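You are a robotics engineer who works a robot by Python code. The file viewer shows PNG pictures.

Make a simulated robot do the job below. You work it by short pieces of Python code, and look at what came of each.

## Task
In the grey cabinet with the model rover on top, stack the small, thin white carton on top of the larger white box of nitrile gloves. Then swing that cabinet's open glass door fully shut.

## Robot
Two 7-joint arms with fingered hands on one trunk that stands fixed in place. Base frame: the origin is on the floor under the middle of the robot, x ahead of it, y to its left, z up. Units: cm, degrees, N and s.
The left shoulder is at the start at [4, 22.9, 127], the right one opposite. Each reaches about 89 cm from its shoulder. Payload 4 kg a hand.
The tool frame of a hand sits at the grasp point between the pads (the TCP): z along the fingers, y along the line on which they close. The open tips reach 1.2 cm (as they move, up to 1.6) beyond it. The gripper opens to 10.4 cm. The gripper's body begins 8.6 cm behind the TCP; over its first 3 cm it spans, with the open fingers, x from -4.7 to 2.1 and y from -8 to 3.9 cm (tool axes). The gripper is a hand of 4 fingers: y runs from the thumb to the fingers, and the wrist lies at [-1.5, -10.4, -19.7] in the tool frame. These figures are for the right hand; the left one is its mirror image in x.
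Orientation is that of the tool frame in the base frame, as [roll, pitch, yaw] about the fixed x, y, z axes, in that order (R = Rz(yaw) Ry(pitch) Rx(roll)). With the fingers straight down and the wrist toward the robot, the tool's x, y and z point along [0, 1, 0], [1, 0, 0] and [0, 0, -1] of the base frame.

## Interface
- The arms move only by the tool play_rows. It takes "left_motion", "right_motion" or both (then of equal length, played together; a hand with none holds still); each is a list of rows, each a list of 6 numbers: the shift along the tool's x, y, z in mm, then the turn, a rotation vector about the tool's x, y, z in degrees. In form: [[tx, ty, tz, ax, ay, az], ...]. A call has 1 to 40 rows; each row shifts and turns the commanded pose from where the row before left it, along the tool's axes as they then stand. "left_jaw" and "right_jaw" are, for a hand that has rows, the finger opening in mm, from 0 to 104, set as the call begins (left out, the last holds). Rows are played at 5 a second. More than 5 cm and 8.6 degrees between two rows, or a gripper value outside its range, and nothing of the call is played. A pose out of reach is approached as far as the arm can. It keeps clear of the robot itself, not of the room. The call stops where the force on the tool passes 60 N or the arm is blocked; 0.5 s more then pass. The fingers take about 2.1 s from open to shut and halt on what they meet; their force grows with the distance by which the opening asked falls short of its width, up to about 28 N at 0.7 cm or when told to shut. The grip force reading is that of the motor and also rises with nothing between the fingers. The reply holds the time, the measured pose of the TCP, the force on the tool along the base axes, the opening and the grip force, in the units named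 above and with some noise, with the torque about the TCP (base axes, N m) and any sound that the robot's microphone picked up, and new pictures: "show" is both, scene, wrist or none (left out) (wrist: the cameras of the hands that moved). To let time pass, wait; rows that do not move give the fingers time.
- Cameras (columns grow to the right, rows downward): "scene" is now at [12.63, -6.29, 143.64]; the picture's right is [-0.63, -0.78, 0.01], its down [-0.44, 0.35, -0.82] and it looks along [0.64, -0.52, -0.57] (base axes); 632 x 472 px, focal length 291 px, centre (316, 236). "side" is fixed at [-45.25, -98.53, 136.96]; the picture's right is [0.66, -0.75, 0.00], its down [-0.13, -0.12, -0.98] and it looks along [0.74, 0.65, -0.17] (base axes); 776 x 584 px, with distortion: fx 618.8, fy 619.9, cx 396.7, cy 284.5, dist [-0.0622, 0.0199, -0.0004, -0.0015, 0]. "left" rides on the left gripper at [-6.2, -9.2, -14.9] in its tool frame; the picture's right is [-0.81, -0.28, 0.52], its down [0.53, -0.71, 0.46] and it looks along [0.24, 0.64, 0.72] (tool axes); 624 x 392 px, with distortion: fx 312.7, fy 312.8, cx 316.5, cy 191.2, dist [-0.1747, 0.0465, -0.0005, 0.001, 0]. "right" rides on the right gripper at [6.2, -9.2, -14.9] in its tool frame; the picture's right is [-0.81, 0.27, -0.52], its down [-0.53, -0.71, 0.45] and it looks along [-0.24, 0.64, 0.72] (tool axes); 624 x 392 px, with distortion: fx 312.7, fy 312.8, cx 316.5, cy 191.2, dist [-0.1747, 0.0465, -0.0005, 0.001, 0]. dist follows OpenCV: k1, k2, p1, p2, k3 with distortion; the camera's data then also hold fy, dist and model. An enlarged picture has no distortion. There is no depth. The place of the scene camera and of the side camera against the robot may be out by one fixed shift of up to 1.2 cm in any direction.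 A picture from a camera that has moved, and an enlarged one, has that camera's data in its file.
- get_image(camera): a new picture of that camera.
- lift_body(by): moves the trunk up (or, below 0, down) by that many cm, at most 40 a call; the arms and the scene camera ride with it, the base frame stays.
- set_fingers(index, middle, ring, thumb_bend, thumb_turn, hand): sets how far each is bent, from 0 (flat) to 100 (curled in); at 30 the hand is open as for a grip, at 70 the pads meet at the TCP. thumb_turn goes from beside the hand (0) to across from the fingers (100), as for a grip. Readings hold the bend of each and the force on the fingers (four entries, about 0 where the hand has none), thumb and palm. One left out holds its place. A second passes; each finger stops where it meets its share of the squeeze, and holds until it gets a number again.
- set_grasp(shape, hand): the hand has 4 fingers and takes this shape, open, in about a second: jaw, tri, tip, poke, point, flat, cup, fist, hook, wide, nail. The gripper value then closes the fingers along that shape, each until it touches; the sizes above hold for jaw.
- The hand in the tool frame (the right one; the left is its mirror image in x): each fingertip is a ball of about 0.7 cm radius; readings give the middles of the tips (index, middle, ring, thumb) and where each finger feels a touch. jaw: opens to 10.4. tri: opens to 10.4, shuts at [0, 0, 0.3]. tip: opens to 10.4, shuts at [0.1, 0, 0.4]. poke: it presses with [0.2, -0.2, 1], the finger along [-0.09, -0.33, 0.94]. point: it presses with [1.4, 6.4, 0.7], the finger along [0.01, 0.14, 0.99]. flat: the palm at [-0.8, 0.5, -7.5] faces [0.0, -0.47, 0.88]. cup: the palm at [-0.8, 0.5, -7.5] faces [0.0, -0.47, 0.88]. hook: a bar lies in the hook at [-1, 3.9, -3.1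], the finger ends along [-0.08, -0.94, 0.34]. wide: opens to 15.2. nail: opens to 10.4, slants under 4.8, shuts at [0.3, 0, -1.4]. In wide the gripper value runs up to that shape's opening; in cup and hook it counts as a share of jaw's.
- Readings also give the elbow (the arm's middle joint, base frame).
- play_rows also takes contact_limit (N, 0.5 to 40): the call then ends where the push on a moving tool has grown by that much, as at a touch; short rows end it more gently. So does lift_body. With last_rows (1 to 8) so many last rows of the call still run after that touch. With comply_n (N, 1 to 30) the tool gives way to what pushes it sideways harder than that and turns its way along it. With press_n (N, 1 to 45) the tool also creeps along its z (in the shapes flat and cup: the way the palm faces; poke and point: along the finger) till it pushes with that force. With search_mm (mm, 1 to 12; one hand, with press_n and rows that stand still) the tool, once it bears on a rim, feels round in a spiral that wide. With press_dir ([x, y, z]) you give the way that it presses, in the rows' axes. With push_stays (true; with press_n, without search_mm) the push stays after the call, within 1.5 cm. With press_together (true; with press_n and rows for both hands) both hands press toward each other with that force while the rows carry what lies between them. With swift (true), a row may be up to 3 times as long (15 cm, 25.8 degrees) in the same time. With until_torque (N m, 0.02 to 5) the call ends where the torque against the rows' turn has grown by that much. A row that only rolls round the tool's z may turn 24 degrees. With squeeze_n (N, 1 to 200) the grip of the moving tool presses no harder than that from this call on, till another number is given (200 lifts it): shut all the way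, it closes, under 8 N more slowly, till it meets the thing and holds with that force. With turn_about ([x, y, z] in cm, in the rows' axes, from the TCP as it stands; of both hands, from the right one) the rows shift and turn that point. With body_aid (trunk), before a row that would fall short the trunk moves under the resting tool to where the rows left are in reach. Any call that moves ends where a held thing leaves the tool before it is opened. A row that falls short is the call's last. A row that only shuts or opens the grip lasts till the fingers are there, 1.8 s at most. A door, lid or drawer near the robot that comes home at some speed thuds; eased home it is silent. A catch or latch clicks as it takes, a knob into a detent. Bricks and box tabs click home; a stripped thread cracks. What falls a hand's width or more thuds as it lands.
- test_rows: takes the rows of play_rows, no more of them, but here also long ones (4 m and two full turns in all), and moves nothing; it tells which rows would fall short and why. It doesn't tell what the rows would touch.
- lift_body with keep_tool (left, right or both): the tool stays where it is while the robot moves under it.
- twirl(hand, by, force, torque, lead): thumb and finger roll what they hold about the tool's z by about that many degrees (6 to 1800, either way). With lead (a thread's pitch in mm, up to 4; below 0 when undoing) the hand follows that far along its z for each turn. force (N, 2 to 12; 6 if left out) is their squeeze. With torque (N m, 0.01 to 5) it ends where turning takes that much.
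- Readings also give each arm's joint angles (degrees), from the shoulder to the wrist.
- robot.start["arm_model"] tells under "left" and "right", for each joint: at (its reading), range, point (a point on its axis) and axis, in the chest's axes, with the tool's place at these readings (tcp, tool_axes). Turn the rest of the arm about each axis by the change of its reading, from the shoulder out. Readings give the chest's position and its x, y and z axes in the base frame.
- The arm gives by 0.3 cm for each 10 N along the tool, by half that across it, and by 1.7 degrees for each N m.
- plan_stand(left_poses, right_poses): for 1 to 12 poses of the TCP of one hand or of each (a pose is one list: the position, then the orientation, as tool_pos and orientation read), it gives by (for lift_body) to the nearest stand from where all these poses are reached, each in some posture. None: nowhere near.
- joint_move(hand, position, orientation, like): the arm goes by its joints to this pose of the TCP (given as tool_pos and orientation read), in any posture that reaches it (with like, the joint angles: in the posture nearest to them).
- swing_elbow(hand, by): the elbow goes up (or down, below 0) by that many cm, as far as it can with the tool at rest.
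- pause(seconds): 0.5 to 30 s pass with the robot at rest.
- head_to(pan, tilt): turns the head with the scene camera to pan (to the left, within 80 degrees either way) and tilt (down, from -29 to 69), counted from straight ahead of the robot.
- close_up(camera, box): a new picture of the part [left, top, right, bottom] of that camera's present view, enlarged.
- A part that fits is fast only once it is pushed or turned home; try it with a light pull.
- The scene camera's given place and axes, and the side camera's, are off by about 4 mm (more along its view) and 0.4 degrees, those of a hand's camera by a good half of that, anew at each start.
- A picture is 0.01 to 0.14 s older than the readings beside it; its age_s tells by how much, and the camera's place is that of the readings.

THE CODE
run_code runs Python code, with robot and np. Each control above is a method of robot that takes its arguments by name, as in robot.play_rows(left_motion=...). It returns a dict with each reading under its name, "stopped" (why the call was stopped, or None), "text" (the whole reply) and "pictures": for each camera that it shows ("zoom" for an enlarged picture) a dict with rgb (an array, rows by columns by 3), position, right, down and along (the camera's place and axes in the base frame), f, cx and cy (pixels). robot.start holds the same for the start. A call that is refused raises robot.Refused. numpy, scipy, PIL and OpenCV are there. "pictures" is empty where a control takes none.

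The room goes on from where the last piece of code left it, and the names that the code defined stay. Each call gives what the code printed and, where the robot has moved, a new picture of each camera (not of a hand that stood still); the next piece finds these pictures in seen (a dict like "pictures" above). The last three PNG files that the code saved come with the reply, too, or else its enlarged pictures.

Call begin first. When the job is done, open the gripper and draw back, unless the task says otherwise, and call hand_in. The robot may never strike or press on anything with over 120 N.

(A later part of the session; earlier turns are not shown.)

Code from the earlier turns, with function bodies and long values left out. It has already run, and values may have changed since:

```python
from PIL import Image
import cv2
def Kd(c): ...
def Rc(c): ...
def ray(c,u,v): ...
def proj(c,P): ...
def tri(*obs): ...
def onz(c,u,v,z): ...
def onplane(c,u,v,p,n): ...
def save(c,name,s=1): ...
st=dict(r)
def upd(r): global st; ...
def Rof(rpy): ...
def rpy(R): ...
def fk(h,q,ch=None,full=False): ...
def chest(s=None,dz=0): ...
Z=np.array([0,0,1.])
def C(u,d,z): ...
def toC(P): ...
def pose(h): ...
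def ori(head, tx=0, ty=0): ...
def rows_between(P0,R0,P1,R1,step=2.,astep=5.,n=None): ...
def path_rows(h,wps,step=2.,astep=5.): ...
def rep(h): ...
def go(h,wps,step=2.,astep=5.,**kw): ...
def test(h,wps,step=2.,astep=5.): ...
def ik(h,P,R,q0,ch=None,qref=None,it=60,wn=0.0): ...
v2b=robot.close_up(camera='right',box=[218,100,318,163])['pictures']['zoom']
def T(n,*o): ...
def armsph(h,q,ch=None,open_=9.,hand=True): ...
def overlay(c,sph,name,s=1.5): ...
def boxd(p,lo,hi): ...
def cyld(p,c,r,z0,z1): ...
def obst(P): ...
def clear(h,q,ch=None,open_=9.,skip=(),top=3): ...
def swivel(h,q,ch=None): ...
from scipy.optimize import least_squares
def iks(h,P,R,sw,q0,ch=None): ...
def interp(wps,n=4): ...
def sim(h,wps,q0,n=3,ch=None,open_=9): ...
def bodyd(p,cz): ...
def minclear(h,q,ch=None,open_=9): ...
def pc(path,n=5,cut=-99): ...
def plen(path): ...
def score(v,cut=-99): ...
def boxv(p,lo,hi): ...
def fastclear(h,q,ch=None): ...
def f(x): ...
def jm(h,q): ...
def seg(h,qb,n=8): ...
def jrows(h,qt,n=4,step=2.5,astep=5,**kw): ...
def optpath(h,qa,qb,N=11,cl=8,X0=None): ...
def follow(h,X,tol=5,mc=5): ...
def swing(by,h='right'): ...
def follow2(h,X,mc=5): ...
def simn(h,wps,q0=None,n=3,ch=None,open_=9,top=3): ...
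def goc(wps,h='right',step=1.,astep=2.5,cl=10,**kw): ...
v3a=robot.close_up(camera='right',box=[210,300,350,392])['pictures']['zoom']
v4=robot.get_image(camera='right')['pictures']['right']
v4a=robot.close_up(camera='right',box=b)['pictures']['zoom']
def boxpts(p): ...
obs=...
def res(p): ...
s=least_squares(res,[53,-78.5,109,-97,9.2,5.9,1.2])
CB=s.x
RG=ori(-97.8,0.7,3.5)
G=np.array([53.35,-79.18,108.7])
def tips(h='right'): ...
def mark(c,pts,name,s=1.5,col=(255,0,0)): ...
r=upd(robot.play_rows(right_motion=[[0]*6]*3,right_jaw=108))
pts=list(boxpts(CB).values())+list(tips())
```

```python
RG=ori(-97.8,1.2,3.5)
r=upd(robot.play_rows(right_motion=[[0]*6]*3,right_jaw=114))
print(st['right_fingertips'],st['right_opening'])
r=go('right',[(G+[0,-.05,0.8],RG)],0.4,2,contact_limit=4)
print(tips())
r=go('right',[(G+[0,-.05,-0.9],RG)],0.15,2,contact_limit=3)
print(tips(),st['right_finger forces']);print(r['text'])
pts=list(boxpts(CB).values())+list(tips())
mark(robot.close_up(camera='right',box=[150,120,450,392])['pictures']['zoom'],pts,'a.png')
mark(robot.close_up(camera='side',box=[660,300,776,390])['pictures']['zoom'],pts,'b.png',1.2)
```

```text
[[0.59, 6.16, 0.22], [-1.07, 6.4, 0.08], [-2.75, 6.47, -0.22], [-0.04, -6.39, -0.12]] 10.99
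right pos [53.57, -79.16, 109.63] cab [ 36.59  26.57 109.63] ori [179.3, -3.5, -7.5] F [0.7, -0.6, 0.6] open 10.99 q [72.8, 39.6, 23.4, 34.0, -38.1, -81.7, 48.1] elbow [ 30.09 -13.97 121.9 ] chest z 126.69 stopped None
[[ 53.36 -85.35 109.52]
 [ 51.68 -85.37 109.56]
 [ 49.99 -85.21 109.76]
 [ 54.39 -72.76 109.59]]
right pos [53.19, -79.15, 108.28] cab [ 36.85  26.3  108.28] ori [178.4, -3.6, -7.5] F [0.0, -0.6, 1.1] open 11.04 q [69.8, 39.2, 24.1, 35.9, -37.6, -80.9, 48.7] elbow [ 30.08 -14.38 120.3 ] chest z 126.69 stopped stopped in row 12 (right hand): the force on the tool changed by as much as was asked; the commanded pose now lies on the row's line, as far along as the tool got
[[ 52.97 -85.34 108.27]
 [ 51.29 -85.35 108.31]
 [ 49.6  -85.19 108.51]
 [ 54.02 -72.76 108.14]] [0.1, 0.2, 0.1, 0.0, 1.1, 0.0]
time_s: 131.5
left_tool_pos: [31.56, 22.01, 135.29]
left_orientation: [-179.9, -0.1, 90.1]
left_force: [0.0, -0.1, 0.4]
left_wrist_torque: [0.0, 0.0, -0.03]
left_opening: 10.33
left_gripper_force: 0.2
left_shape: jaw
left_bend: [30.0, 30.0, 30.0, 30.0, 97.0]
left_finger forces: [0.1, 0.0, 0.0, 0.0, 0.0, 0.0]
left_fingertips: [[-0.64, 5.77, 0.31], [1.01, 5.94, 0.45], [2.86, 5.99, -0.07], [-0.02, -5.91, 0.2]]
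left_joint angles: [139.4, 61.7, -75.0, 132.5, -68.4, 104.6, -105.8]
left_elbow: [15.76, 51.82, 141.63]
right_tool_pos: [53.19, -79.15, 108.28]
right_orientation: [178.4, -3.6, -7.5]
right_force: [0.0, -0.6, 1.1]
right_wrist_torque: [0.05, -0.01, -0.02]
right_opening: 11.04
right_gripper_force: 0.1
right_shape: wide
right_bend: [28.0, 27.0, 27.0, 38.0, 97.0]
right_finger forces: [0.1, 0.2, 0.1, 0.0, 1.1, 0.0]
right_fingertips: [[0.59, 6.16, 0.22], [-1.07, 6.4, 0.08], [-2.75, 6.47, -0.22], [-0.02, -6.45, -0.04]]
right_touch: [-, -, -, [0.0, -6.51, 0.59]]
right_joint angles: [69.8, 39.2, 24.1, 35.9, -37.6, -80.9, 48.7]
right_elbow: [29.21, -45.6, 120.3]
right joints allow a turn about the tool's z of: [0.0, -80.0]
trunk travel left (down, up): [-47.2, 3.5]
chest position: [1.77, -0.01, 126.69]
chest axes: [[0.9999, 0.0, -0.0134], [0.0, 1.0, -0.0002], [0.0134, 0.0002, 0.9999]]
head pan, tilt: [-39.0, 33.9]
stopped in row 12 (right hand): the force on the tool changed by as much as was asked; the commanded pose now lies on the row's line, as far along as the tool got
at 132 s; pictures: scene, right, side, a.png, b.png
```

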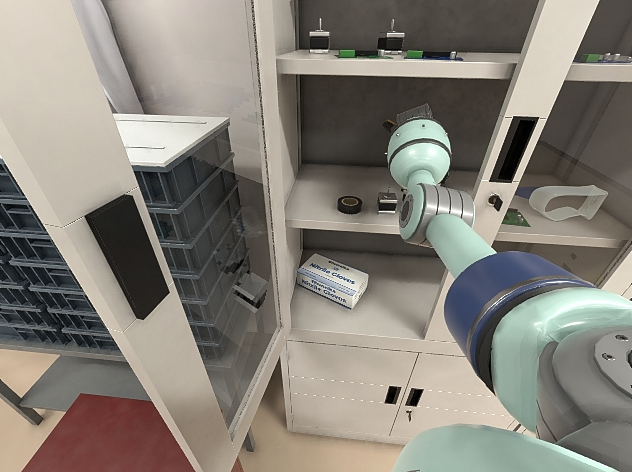

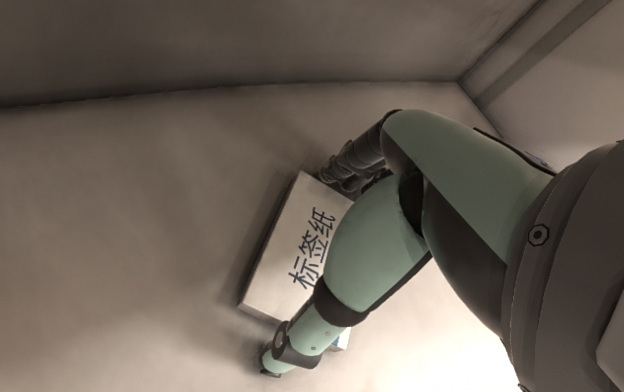

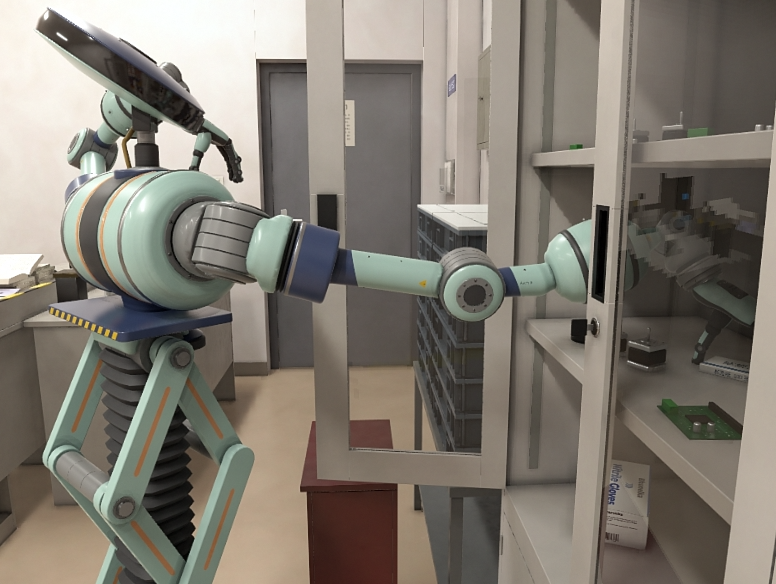

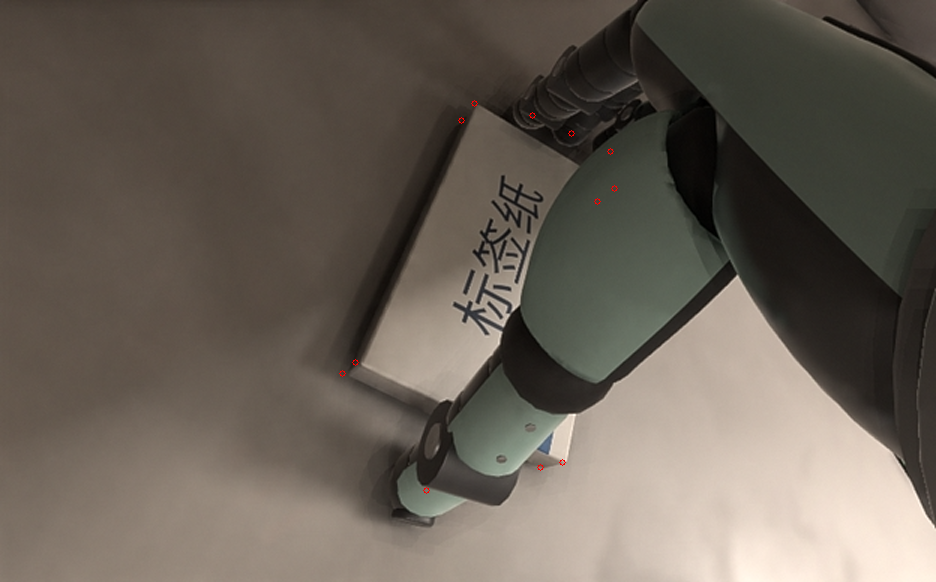

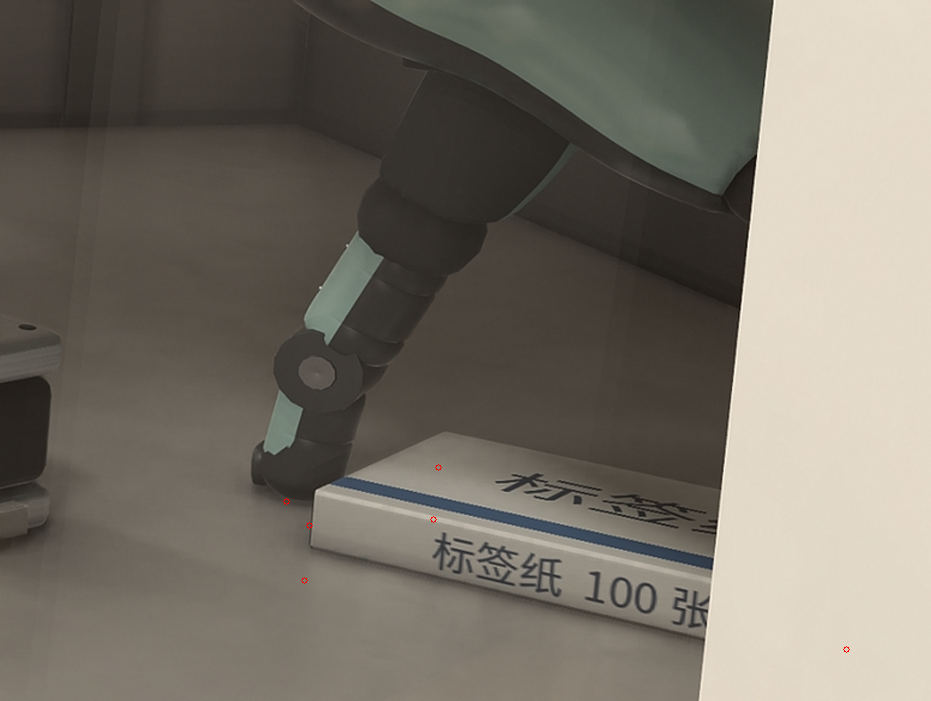

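```python
r=upd(robot.play_rows(right_motion=[[0,0,-2,0,0,0],[0]*6]))
r=upd(robot.play_rows(right_motion=[[0]*6]*10,right_jaw=0,squeeze_n=7))
rep('right');print(tips(),st['right_finger forces'],st['right_gripper_force'],r.get('right_touch'),st['right_fingertips'])
pts=list(boxpts(CB).values())+list(tips())
mark(robot.close_up(camera='right',box=[150,120,450,392])['pictures']['zoom'],pts,'a.png')
mark(robot.close_up(camera='side',box=[660,300,776,390])['pictures']['zoom'],pts,'b.png',1.2)
```

```text
right pos [53.23, -79.32, 108.57] cab [ 36.94  26.45 108.57] ori [178.2, -3.6, -7.6] F [0.5, -0.9, 3.4] open 9.24 q [70.2, 39.3, 23.9, 35.8, -37.7, -81.1, 48.7] elbow [ 30.09 -14.39 120.76] chest z 126.69 stopped None
[[ 53.22 -84.07 108.36]
 [ 51.47 -83.84 108.4 ]
 [ 49.87 -83.62 108.52]
 [ 54.16 -73.5  108.24]] [3.0, 5.8, 1.4, 0.1, 8.4, 0.0] 7.0 [[0.61, 4.25, 0.36], [-1.29, 4.31, 0.51], [-2.68, 4.09, 0.07], [0.11, -5.33, -0.21]] [[0.6, 4.7, 0.4], [-1.16, 4.71, 0.25], [-2.76, 4.71, 0.02], [0.13, -5.9, 0.15]]
at 135 s; pictures: scene, right, side, a.png, b.png
```

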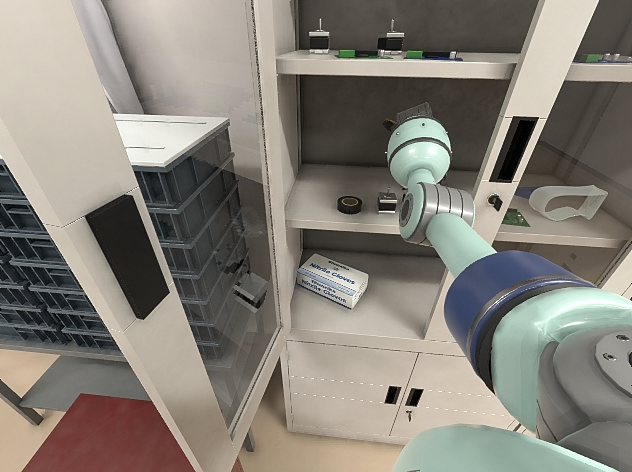

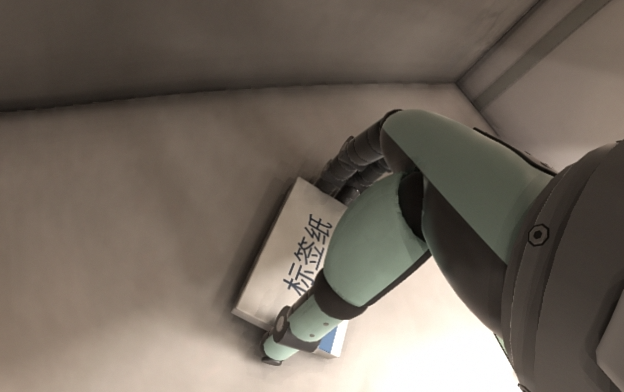

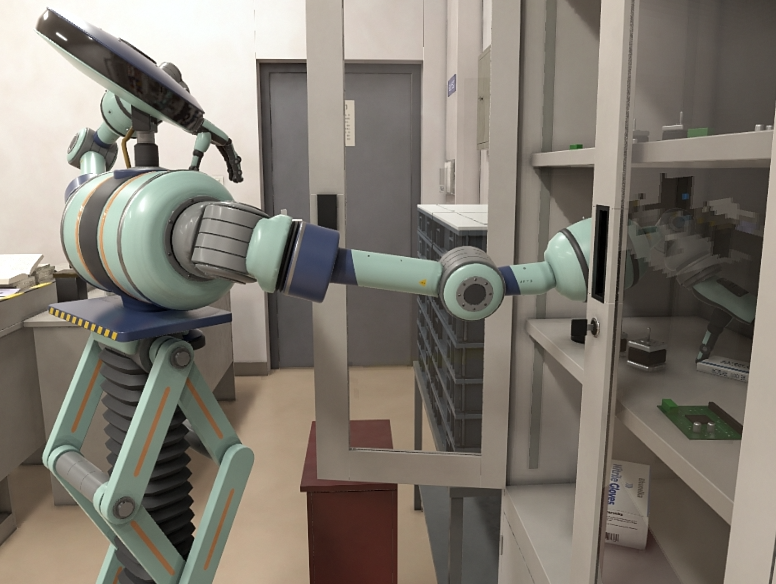

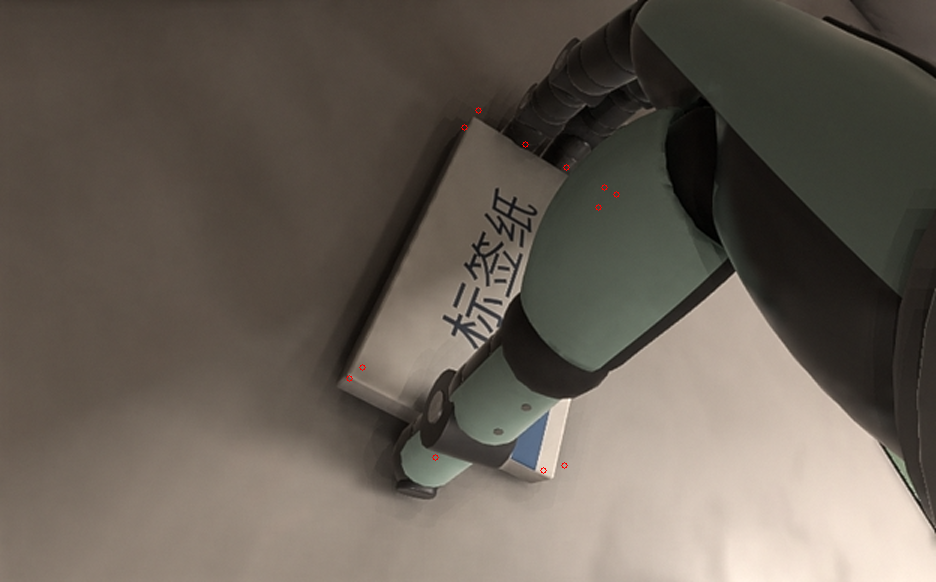

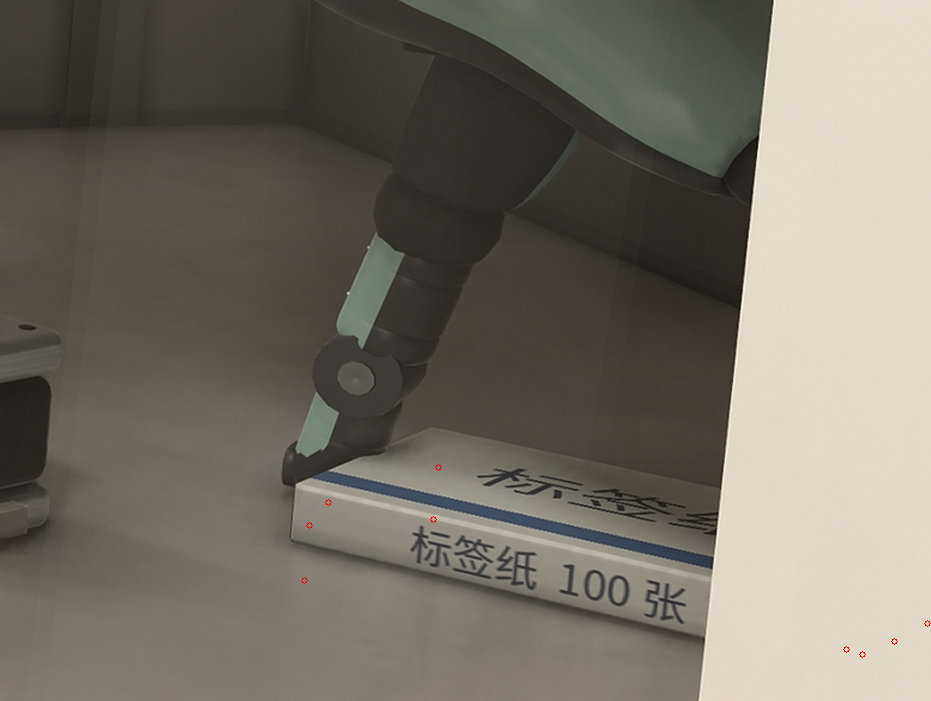

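```python
P,R=pose('right')
r=go('right',[(P+Z*1.6,R)],0.25,2)
print(tips(),st['right_finger forces'],st['right_gripper_force'],r.get('right_touch'),st['right_fingertips'])
r=upd(robot.pause(seconds=2));print(st['right_force'],st['right_opening'],st['right_finger forces'],r.get('right_touch'),st['right_fingertips'])
w1=robot.close_up(camera='right',box=[150,120,450,392])['pictures']['zoom']
w2=robot.close_up(camera='side',box=[660,300,776,390])['pictures']['zoom']
```

```text
right pos [53.33, -79.26, 109.95] cab [ 36.83  26.47 109.95] ori [178.3, -3.7, -7.6] F [0.1, -0.2, -0.1] open 9.24 q [72.0, 39.6, 23.2, 35.5, -38.1, -81.9, 48.0] elbow [ 30.08 -14.07 121.46] chest z 126.69 stopped None
[[ 53.32 -84.01 109.73]
 [ 51.61 -83.63 109.64]
 [ 49.97 -83.54 109.94]
 [ 54.01 -73.32 109.62]] [2.6, 4.2, 1.2, 0.0, 7.7, 0.0] 7.3 [[0.63, 4.23, 0.42], [-1.11, 4.1, 0.39], [-2.74, 4.16, 0.04], [0.05, -5.32, -0.24]] [[0.6, 4.7, 0.4], [-1.14, 4.55, 0.37], [-2.76, 4.69, -0.03], [-0.13, -5.98, 0.14]]
[-0.4, -0.3, 0.2] 9.26 [2.7, 4.2, 1.1, 0.0, 7.7, 0.0] [[0.68, 4.18, 0.4], [-1.14, 4.08, 0.47], [-2.86, 4.08, -0.02], [0.02, -5.31, -0.18]] [[0.6, 4.7, 0.4], [-1.14, 4.55, 0.37], [-2.76, 4.69, -0.03], [0.09, -5.98, 0.2]]
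at 139 s; pictures: scene, right, side, 136_zoom.png, 137_zoom.png
```

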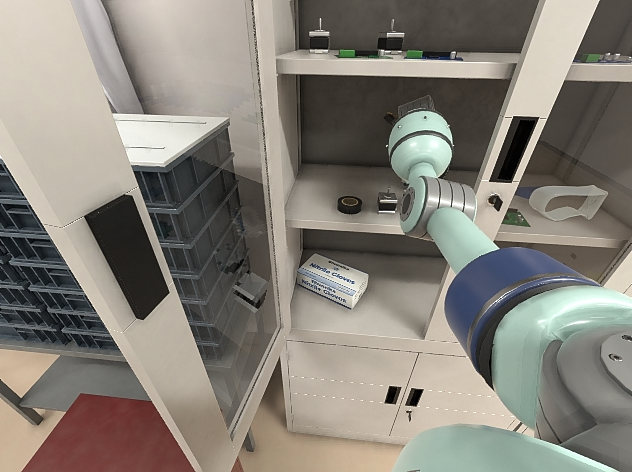

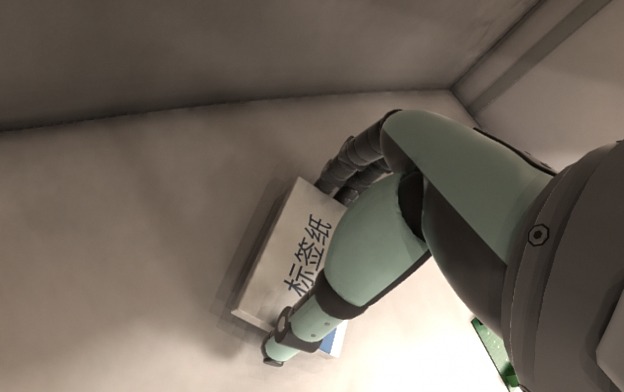

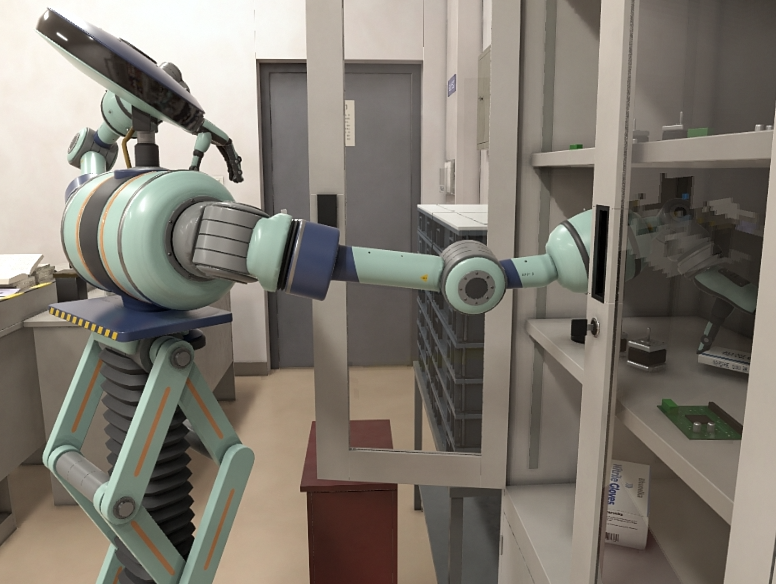

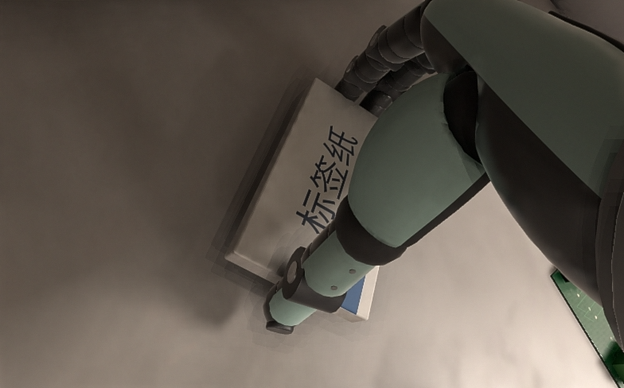

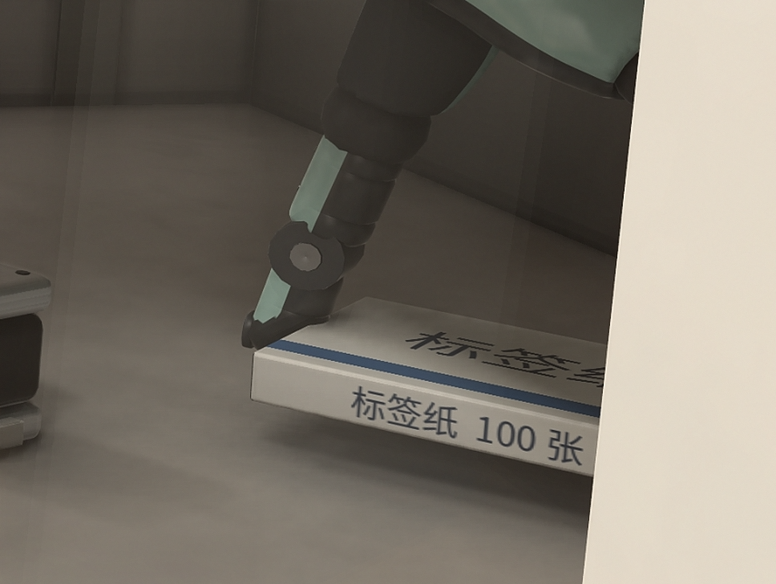

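```python
k0=robot.close_up(camera='right',box=[200,160,400,380])['pictures']['zoom']
r=upd(robot.pause(seconds=20));print(st['right_force'],st['right_opening'],st['right_finger forces'],r.get('right_touch'),st['right_fingertips'])
k1=robot.close_up(camera='right',box=[200,160,400,380])['pictures']['zoom']
Image.fromarray(np.hstack([k0['rgb'],k1['rgb']])).save('a.png')
Image.fromarray((np.abs(k0['rgb'].astype(int)-k1['rgb']).sum(2)*2).clip(0,255).astype(np.uint8)).save('b.png')
```

```text
[0.8, -0.8, -0.7] 9.27 [2.7, 3.9, 1.2, 0.1, 7.8, 0.1] [[0.58, 4.11, 0.2], [-1.14, 4.13, 0.41], [-2.64, 4.1, 0.02], [0.04, -5.26, -0.19]] [[0.56, 4.58, 0.36], [-1.14, 4.55, 0.37], [-2.73, 4.58, 0.02], [-0.04, -6.07, 0.15]]
at 159 s; pictures: scene, side, a.png, b.png
```

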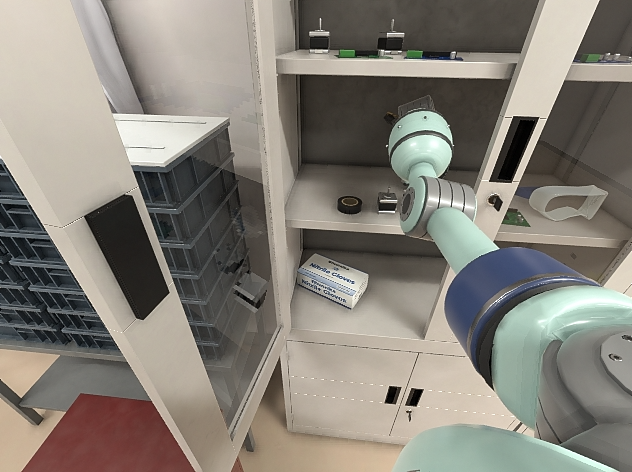

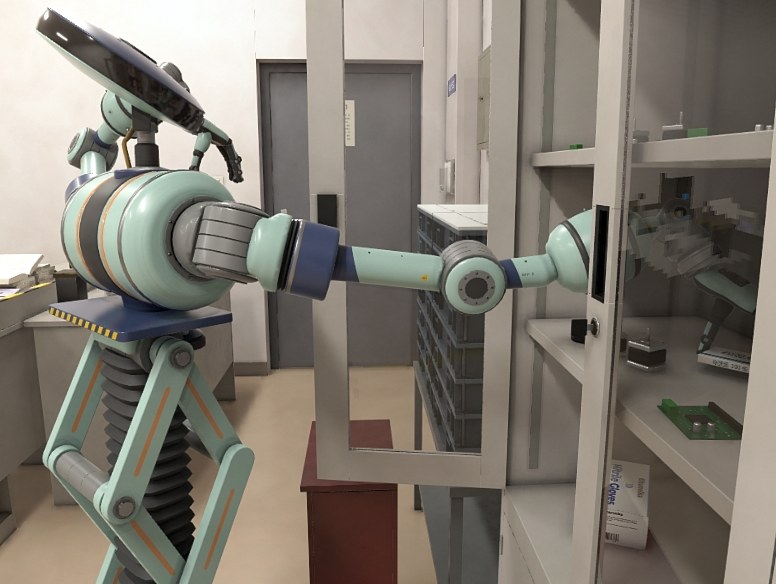

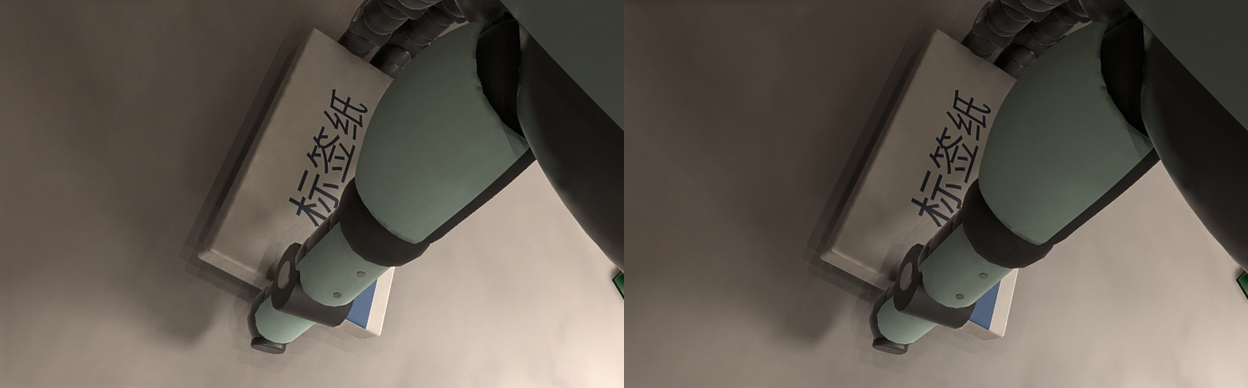

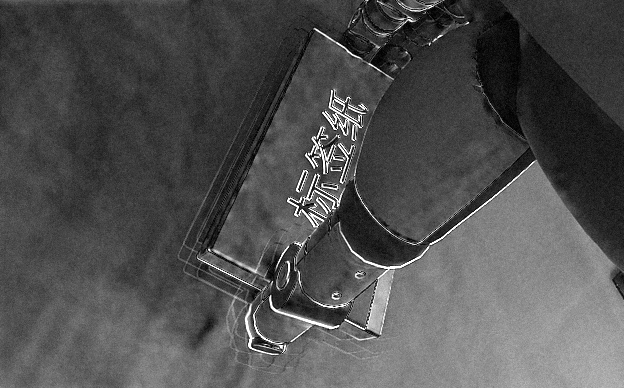

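```python
_armsph=armsph
HOLD=[True]
def armsph(h,q,ch=None,open_=9.,hand=True):
    out=_armsph(h,q,ch,open_,hand)
    if HOLD[0] and h=='right':
        P,R=fk(h,q,ch)
        for x in (-2.8,2.3):
            for y in (-5.2,-.6,3.7): out.append(('carton',P+R@np.array([x,y,.5]),.75))
    return out
SK=(('tip','midshelf'),('fing','midshelf'))
WOUT=[(G+Z*4.5,ori(-97.8,9,3.5)),(C(35,26,117.5),ori(-85,25,3)),(C(31,24,122),ori(-65,41)),(C(24,12,123.3),ori(-55,45)),(C(20,1,122),ori(-50,46)),(C(18,-6,115),ori(-45,32)),(C(18,-7,110),ori(-40,25))]
qs=simn('right',WOUT,open_=10.5,n=2)
print('lower')
ch2=chest(dz=-27)
PLC=np.array([65,-58,78.5])
WLO=[(C(19,3,86),ori(-30,22)),(C(16,14,83),ori(-10,10,2)),(PLC+Z*2.5,ori(15,1.5,3.5)),(PLC,ori(15,1.5,3.5))]
q2=simn('right',WLO,qs[-1],open_=10.5,n=2,ch=ch2)
hl=robot.head_to(pan=50,tilt=45)['pictures']['scene'];save(hl,'a.png')
r=upd(robot.head_to(pan=-39,tilt=34))
```

```text
[ 36.8  26.5 111.6] sw -9 [ 70.  39.  22.  41. -39. -83.  47.] 0.0 [('carton-midshelf', 1.8), ('wrist-upshelf', 4.1), ('carton-m2', 4.1)]
[ 36.8  26.4 113.2] sw -7 [ 69.  38.  21.  45. -40. -84.  47.] 0.0 [('carton-midshelf', 3.1), ('wrist-upshelf', 3.3), ('carton-m2', 4.1)]
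[ 35.9  26.2 115.4] sw -2 [ 61.  36.  21.  58. -38. -82.  41.] 0.0 [('wrist-upshelf', 3.2), ('carton-m2', 3.9), ('carton-midshelf', 4.5)]
[ 35.   26.  117.5] sw 2 [ 55.  35.  20.  68. -36. -79.  36.] 0.0 [('wrist-upshelf', 3.4), ('carton-m2', 4.4), ('tip-m2', 5.1)]
[ 33.   25.  119.8] sw 6 [ 48.  35.  21.  80. -30. -75.  30.] 0.0 [('wrist-upshelf', 3.8), ('carton-m2', 4.8), ('tip-m2', 5.2)]
[ 31.  24. 122.] sw 9 [ 42.  35.  22.  89. -24. -70.  24.] 0.0 [('wrist-upshelf', 4.4), ('flange-upshelf', 5.3), ('carton-m2', 5.9)]
[ 27.5  18.  122.6] sw 11 [ 35.  32.  22. 105. -21. -76.  21.] 0.0 [('carton-m2', 4.2), ('tip-m1', 4.9), ('flange-upshelf', 5.2)]
[ 24.   12.  123.3] sw 12 [ 31.  28.  21. 119. -20. -82.  19.] 0.0 [('tip-m1', 4.2), ('carton-m1', 4.4), ('palm-upshelf', 6.1)]
[ 22.    6.5 122.6] sw 13 [ 27.  25.  19. 130. -21. -87.  18.] 0.0 [('carton-m1', 6.9), ('palm-upshelf', 7.1), ('tip-m1', 7.2)]
[ 20.   1. 122.] sw 13 [ 24.  22.  15. 139. -24. -92.  17.] 0.0 [('fing-upshelf', 8.5), ('palm-upshelf', 9.2), ('cam-door', 10.3)]
[ 19.   -2.5 118.5] sw 12 [ 21.  19.  14. 142. -23. -99.  16.] 1.42 [('carton-m1', 8.7), ('tip-m1', 8.9), ('carton-tape', 9.4)]
[ 18.  -6. 115.] sw 10 [  19.   16.   13.  142.  -22. -106.   15.] 3.98 [('carton-midshelf', 5.9), ('tip-tape', 6.0), ('tip-m1', 6.6)]
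[ 18.   -6.5 112.5] sw 9 [  15.   14.   16.  142.  -17. -105.   14.] 4.06 [('carton-midshelf', 4.5), ('tip-tape', 5.2), ('tip-m1', 6.6)]
[ 18.  -7. 110.] sw 9 [  12.   13.   18.  142.  -13. -104.   14.] 3.82 [('carton-midshelf', 4.4), ('tip-tape', 5.8), ('fing-tape', 6.5)]
lower
[18.5 -1.4 83. ] sw 8 [  18.   17.   25.  136.   -2. -102.    9.] 0.0 [('carton-bottom', 11.3), ('tip-bottom', 12.0), ('cam-door', 12.8)]
[19.  3. 86.] sw 6 [  24.   22.   29.  128.    8. -100.    4.] 0.0 [('palm-midshelf', 8.9), ('flange-midshelf', 9.9), ('palm-m1', 12.5)]
[17.5  8.5 84.5] sw 6 [ 31.  27.  29. 111.  19. -97.  -4.] 0.0 [('flange-midshelf', 5.0), ('wrist-midshelf', 5.8), ('palm-midshelf', 7.2)]
[16. 14. 83.] sw 6 [ 40.  32.  25.  89.  27. -93. -14.] 0.0 [('wrist-midshelf', 1.2), ('wrist-m1', 4.3), ('fore-midshelf', 4.4)]
[14.8 16.8 82. ] sw 6 [ 49.  36.  20.  71.  34. -92. -28.] 0.0 [('wrist-midshelf', 1.0), ('wrist-m1', 3.0), ('fore-midshelf', 3.9)]
[13.5 19.7 81. ] sw 4 [ 66.  38.  12.  42.  36. -89. -46.] 0.0 [('wrist-midshelf', 0.9), ('fore-midshelf', 3.4), ('wrist-m1', 3.9)]
[13.5 19.7 79.8] sw 4 [ 64.  38.  12.  42.  36. -88. -46.] 0.0 [('wrist-midshelf', 2.2), ('fore-midshelf', 4.5), ('wrist-m1', 5.0)]
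[13.5 19.7 78.5] sw 5 [ 63.  38.  13.  42.  36. -87. -47.] 0.0 [('wrist-midshelf', 3.4), ('fore-midshelf', 5.5), ('wrist-m1', 6.1)]
at 163 s; pictures: scene, side, a.png
```

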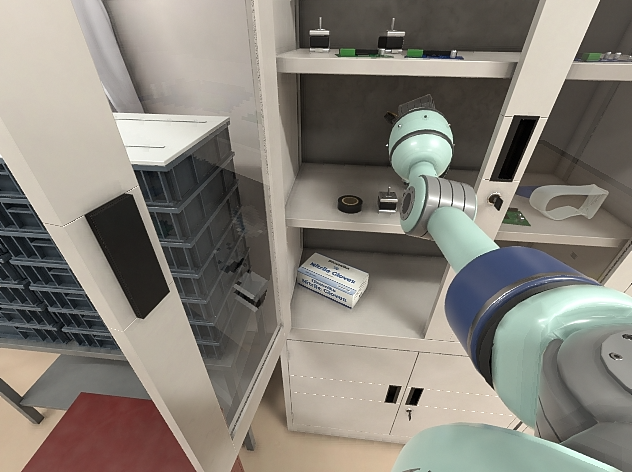

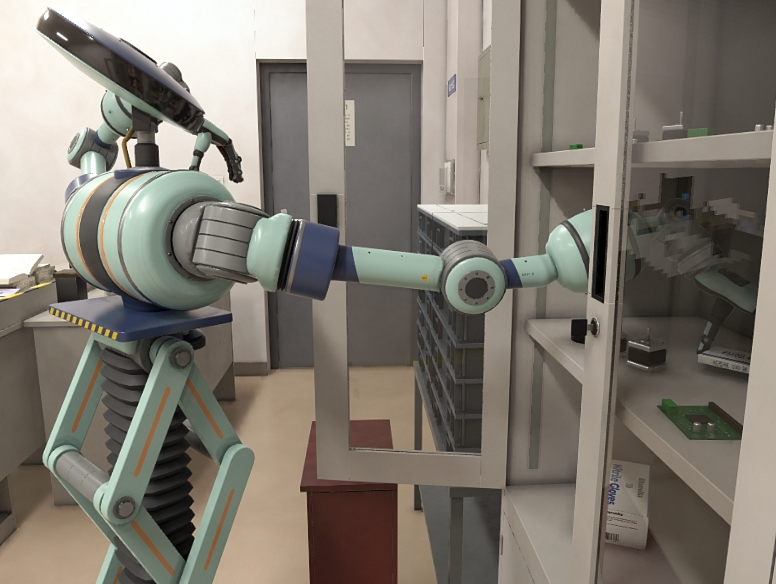

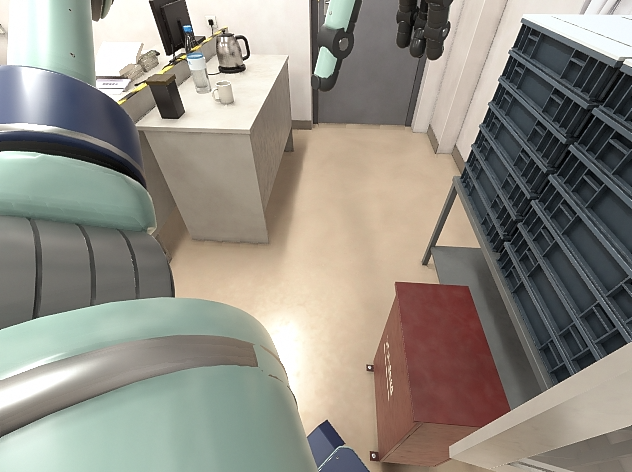

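```python
WOUT=[(G+Z*4.5,ori(-97.8,9,3.5)),(C(35,26,117.5),ori(-85,25,3)),(C(31,24,122),ori(-65,41)),(C(24,12,123.5),ori(-55,44))]
WOUT2=[(C(19,2,122),ori(-35,42)),(C(15,-5,118),ori(-10,35)),(C(15,-7,114),ori(0,28))]
qs=simn('right',WOUT2,qs[7],open_=10.5,n=2)
WLO=[(C(17,3,86),ori(0,28)),(C(16,14,83.5),ori(8,20,2)),(PLC+Z*2.5,ori(15,9,3.5)),(PLC,ori(15,1.5,3.5))]
q2=simn('right',WLO,qs[-1],open_=10.5,n=2,ch=ch2)
def grip(): print('   grip',st['right_opening'],st['right_finger forces'],st.get('right_touch'),st['right_fingertips'][3])
for wp in WOUT:
    ok=goc([wp],step=.8,astep=2);grip()
    if not ok or st['right_opening']<8.8: break
```

```text
[ 21.5   7.  122.6] sw 12 [ 27.  27.  23. 129. -10. -86.  14.] 0.0 [('carton-m1', 6.6), ('palm-upshelf', 7.0), ('tip-m1', 7.2)]
[ 19.   2. 122.] sw 11 [ 24.  25.  25. 138.   1. -91.  11.] 0.0 [('palm-upshelf', 8.2), ('fing-upshelf', 8.3), ('carton-m1', 9.4)]
[ 17.   -1.5 120. ] sw 10 [ 20.  25.  30. 142.  16. -93.   7.] 0.0 [('carton-midshelf', 10.4), ('carton-m1', 10.5), ('fing-upshelf', 10.7)]
[ 15.  -5. 118.] sw 9 [ 18.  24.  33. 142.  31. -95.   3.] 0.81 [('carton-door', 9.8), ('tip-door', 9.9), ('carton-midshelf', 10.2)]
[ 15.  -6. 116.] sw 10 [ 16.  24.  35. 142.  37. -96.   1.] 0.11 [('tip-door', 9.6), ('carton-midshelf', 9.8), ('carton-door', 9.8)]
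[ 15.  -7. 114.] sw 10 [ 14.  24.  37. 141.  43. -97.  -2.] 0.0 [('carton-midshelf', 8.7), ('tip-tape', 9.3), ('tip-door', 9.4)]
[16.  -2.  86.5] sw 10 [ 15.  26.  38. 131.  44. -93.  -8.] 0.0 [('tip-door', 10.1), ('carton-door', 10.2), ('palm-midshelf', 10.3)]
[17.  3. 86.] sw 10 [ 18.  29.  38. 121.  45. -89. -13.] 0.0 [('wrist-rdoor', 8.4), ('flange-midshelf', 8.5), ('palm-midshelf', 8.6)]
[16.5  8.5 84.8] sw 12 [ 25.  34.  34. 104.  49. -87. -20.] 0.0 [('wrist-rdoor', 4.9), ('wrist-midshelf', 5.1), ('flange-midshelf', 5.6)]
[16.  14.  83.5] sw 12 [ 34.  39.  27.  85.  52. -85. -28.] 0.0 [('fore-rdoor', 2.6), ('wrist-midshelf', 2.9), ('wrist-m1', 5.8)]
[14.8 16.8 82.2] sw 13 [ 44.  41.  19.  70.  52. -85. -34.] 0.0 [('wrist-midshelf', 2.6), ('fore-rdoor', 3.0), ('wrist-m1', 4.6)]
[13.5 19.7 81. ] sw 12 [ 58.  42.  10.  50.  49. -84. -43.] 0.0 [('wrist-midshelf', 2.4), ('wrist-m1', 4.7), ('fore-midshelf', 5.1)]
[13.5 19.7 79.8] sw 13 [ 60.  41.   7.  46.  47. -85. -43.] 0.0 [('wrist-midshelf', 2.9), ('wrist-m1', 5.3), ('fore-midshelf', 5.4)]
[13.5 19.7 78.5] sw 14 [ 63.  41.   4.  42.  45. -85. -44.] 0.0 [('wrist-midshelf', 3.4), ('fore-midshelf', 5.4), ('wrist-m1', 6.1)]
right pos [53.33, -79.04, 113.31] cab [ 36.67  26.32 113.31] ori [171.4, -3.4, -7.0] F [-0.1, -0.4, 0.5] open 9.28 q [69.1, 37.8, 20.8, 44.2, -40.2, -83.7, 46.8] elbow [ 29.57 -14.31 119.87] chest z 126.69 stopped None
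   sw -7 [('wrist-upshelf', 3.1), ('carton-midshelf', 3.2), ('carton-m2', 4.1)]
   grip 9.28 [2.9, 4.2, 0.8, 0.0, 7.7, 0.0] [[0.65, 4.11, 0.28], [-0.96, 4.09, 0.55], [-2.79, 4.1, 0.13], [0.18, -5.24, -0.25]] [-0.04, -6.07, 0.15]
right pos [54.35, -77.59, 117.32] cab [ 34.92  26.01 117.32] ori [154.6, -3.0, 6.1] F [-0.4, 0.0, 0.1] open 9.28 q [55.0, 35.4, 20.2, 68.0, -36.2, -78.5, 36.6] elbow [ 29.54 -16.55 113.13] chest z 126.69 stopped None
   sw 2 [('wrist-upshelf', 3.6), ('carton-m2', 4.5), ('tip-m2', 5.7)]
   grip 9.28 [3.0, 4.1, 0.7, 0.1, 7.7, 0.1] [[0.67, 4.12, 0.3], [-1.08, 4.05, 0.41], [-2.72, 4.03, 0.1], [0.06, -5.32, -0.26]] [-0.04, -6.07, 0.15]
right pos [55.57, -73.42, 122.15] cab [ 31.11  23.93 122.15] ori [139.1, 0.3, 25.2] F [0.9, -0.2, -0.7] open 9.28 q [42.1, 35.6, 21.3, 89.2, -23.5, -69.8, 23.9] elbow [ 32.24 -18.89 108.25] chest z 126.69 stopped None
   sw 10 [('wrist-upshelf', 4.1), ('flange-upshelf', 5.1), ('carton-m2', 6.1)]
   grip 9.28 [2.8, 4.2, 0.7, 0.0, 7.7, 0.0] [[0.64, 4.06, 0.33], [-1.07, 4.1, 0.39], [-2.71, 4.11, 0.06], [-0.01, -5.29, -0.23]] [-0.04, -6.07, 0.15]
right pos [52.25, -59.95, 123.57] cab [ 23.94  12.06 123.57] ori [135.7, 0.0, 34.5] F [0.1, 0.1, -0.5] open 9.29 q [32.4, 28.6, 20.1, 117.9, -20.3, -82.7, 18.7] elbow [ 31.4  -23.1  103.05] chest z 126.7 stopped None
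   sw 12 [('carton-m1', 4.6), ('tip-m1', 4.8), ('palm-upshelf', 5.6)]
   grip 9.29 [2.6, 4.2, 0.8, 0.0, 7.6, 0.1] [[0.6, 4.13, 0.33], [-1.12, 4.08, 0.39], [-2.64, 4.04, 0.08], [-0.03, -5.29, -0.23]] [-0.04, -6.07, 0.15]
at 177 s; pictures: scene, right, side
```

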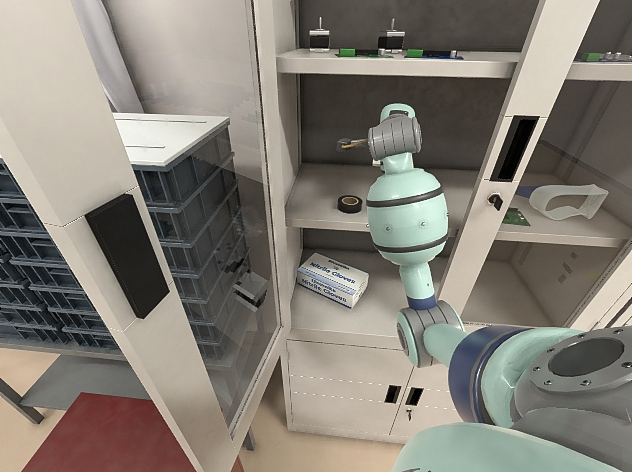

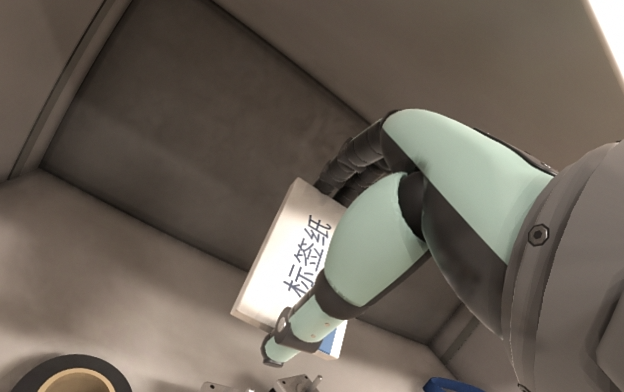

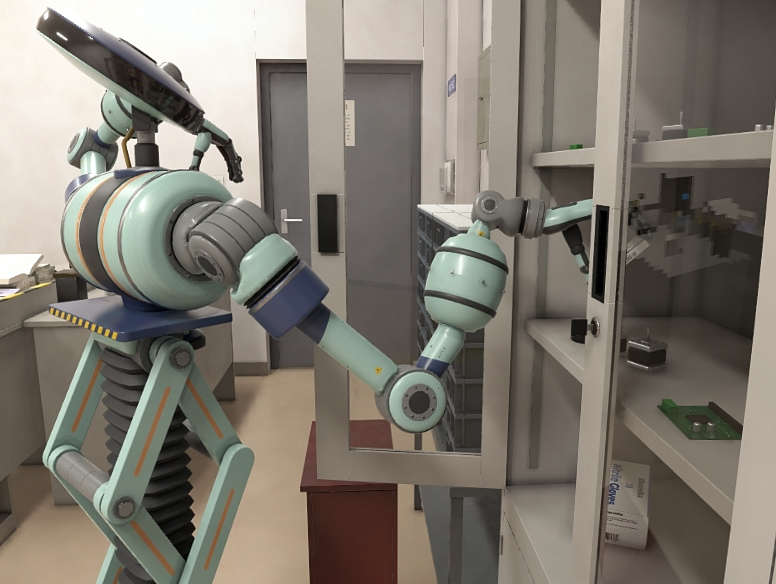

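```python
for wp in [(C(19,3,122),ori(-35,42)),(C(15,-3,118),ori(-10,35)),(C(14.5,-4.5,114),ori(0,28))]:
    ok=goc([wp],step=1,astep=2.5);grip()
    if not ok or st['right_opening']<8.8: break
else:
    q=st['right_joint angles']
    print([clear('right',q,chest(dz=dz),10.5,(),1) for dz in range(0,-30,-4)])
    v5=robot.get_image(camera='right')['pictures']['right']
```

```text
right pos [49.27, -49.89, 121.85] cab [ 18.93   2.84 121.85] ori [138.0, -0.2, 55.3] F [0.4, 0.0, -0.9] open 9.29 q [24.4, 25.5, 25.2, 136.0, 1.1, -89.6, 10.8] elbow [ 32.55 -26.21 100.25] chest z 126.7 stopped None
   sw 11 [('palm-upshelf', 7.9), ('fing-upshelf', 8.4), ('carton-m1', 8.6)]
   grip 9.29 [2.7, 4.2, 0.7, 0.0, 7.6, 0.1] [[0.67, 4.06, 0.25], [-1.11, 4.13, 0.37], [-2.68, 4.13, 0.03], [0.07, -5.33, -0.2]] [0.02, -5.98, 0.23]
right pos [48.01, -43.09, 118.17] cab [ 15.01  -2.86 118.17] ori [145.2, -0.2, 79.8] F [0.1, 0.1, 0.6] open 9.29 q [19.2, 25.2, 32.8, 138.8, 31.0, -93.3, 2.7] elbow [ 34.38 -28.1   98.74] chest z 126.7 stopped None
   sw 10 [('carton-door', 9.5), ('carton-midshelf', 9.6), ('carton-tape', 9.8)]
   grip 9.29 [2.7, 4.2, 0.6, 0.0, 7.6, 0.0] [[0.57, 4.08, 0.35], [-1.15, 4.08, 0.39], [-2.67, 4.0, -0.06], [0.14, -5.24, -0.17]] [0.02, -5.98, 0.23]
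right pos [47.13, -41.6, 113.72] cab [ 14.58  -4.54 113.72] ori [151.6, 0.1, 90.1] F [0.5, 0.8, -0.6] open 9.29 q [14.4, 25.4, 35.5, 135.8, 42.5, -93.6, -3.4] elbow [ 36.2  -29.61  97.96] chest z 126.7 stopped None
   sw 12 [('carton-midshelf', 7.2), ('carton-tape', 7.4), ('tip-tape', 7.5)]
   grip 9.29 [2.7, 4.3, 0.7, 0.0, 7.6, 0.0] [[0.64, 4.22, 0.27], [-1.04, 4.03, 0.39], [-2.75, 4.2, 0.05], [0.12, -5.29, -0.24]] [0.02, -5.98, 0.23]
[[('carton-midshelf', 7.2)], [('carton-midshelf', 3.9)], [('tip-midshelf', 1.3)], [('tip-midshelf', 1.3)], [('fing-midshelf', 2.8)], [('fing-midshelf', 5.3)], [('tip-door', 8.6)], [('tip-door', 8.6)]]
at 187 s; pictures: scene, right, side
```

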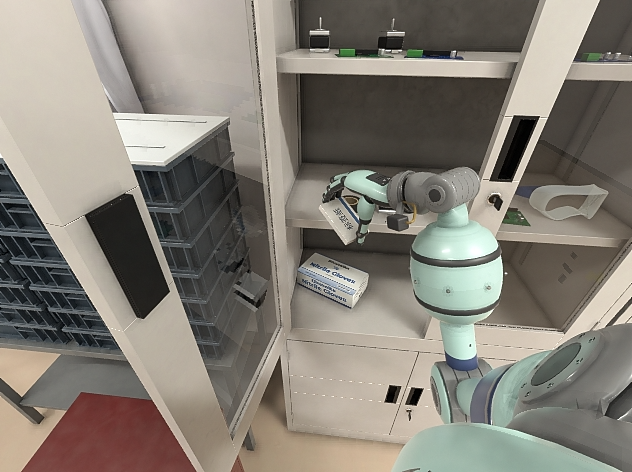

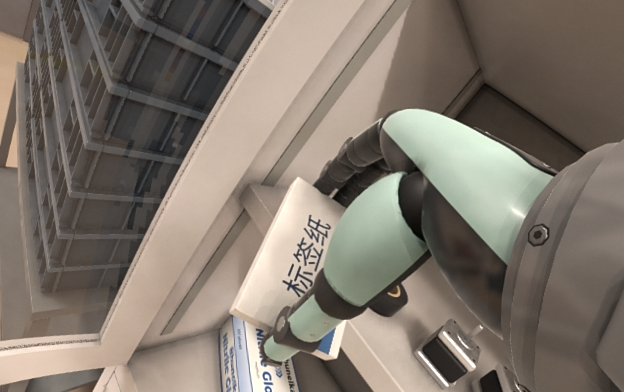

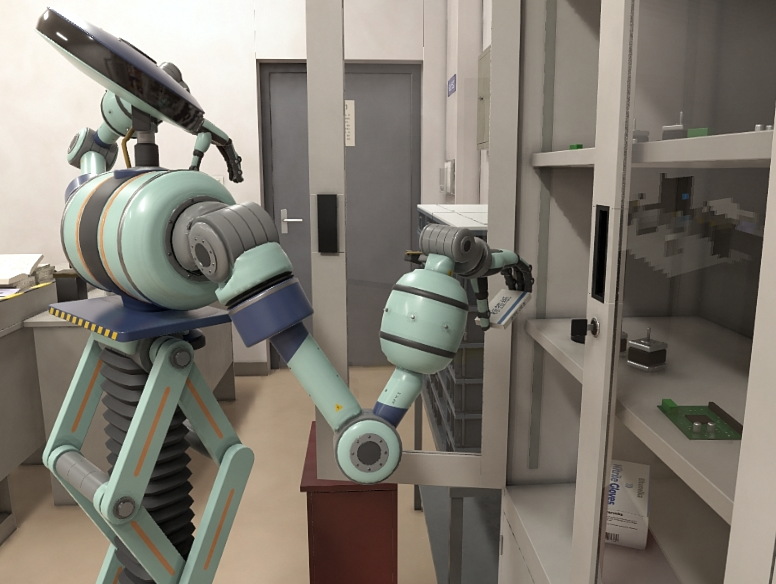

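```python
ok=goc([(C(14.5,-8,112),ori(8,22))]);grip()
q=st['right_joint angles']
cs=[clear('right',q,chest(dz=dz),10.5,(),1) for dz in range(0,-30,-4)];print(cs)
if ok and min(c[0][1] for c in cs)>3:
    r=upd(robot.lift_body(by=-26,contact_limit=10));rep('right');grip();print(st['chest position'],st['chest axes'],st['left_tool_pos'])
    print(fk('right',st['right_joint angles'])[0])
```

```text
right pos [44.7, -39.04, 112.1] cab [ 14.49  -8.07 112.1 ] ori [158.5, 0.2, 97.8] F [0.3, 0.6, -0.7] open 9.29 q [13.2, 27.5, 35.1, 136.8, 50.0, -100.1, -3.8] elbow [ 37.86 -29.46  98.25] chest z 126.7 stopped None
   sw 14 [('carton-midshelf', 7.8), ('tip-door', 8.8), ('carton-door', 9.3)]
   grip 9.29 [2.8, 4.2, 0.8, 0.0, 7.7, 0.1] [[0.62, 4.11, 0.29], [-1.09, 4.05, 0.42], [-2.74, 4.06, 0.01], [0.07, -5.29, -0.16]] [0.02, -5.98, 0.23]
[[('tip-midshelf', 7.5)], [('tip-midshelf', 5.2)], [('tip-midshelf', 4.8)], [('fing-midshelf', 5.2)], [('fing-midshelf', 6.7)], [('tip-door', 8.4)], [('tip-door', 8.4)], [('tip-door', 8.4)]]
right pos [44.84, -39.12, 86.11] cab [14.45 -7.91 86.11] ori [158.5, 0.1, 97.9] F [0.3, -1.0, 0.0] open 9.29 q [13.3, 27.1, 34.7, 136.3, 49.4, -99.7, -4.3] elbow [ 37.77 -29.71  72.45] chest z 101.01 stopped None
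   grip 9.29 [2.8, 3.7, 1.3, 0.0, 7.7, 0.1] [[0.55, 4.05, 0.4], [-1.11, 4.13, 0.31], [-2.69, 4.09, 0.03], [-0.05, -5.34, -0.18]] [0.02, -5.98, 0.23]
[1.41, 0.06, 101.01] [[0.9999, 0.0, -0.0133], [0.0, 1.0, 0.0], [0.0133, 0.0, 0.9999]] [31.28, 21.97, 109.38]
[ 44.86 -39.04  86.22]
at 206 s; pictures: scene, right, left, side
```

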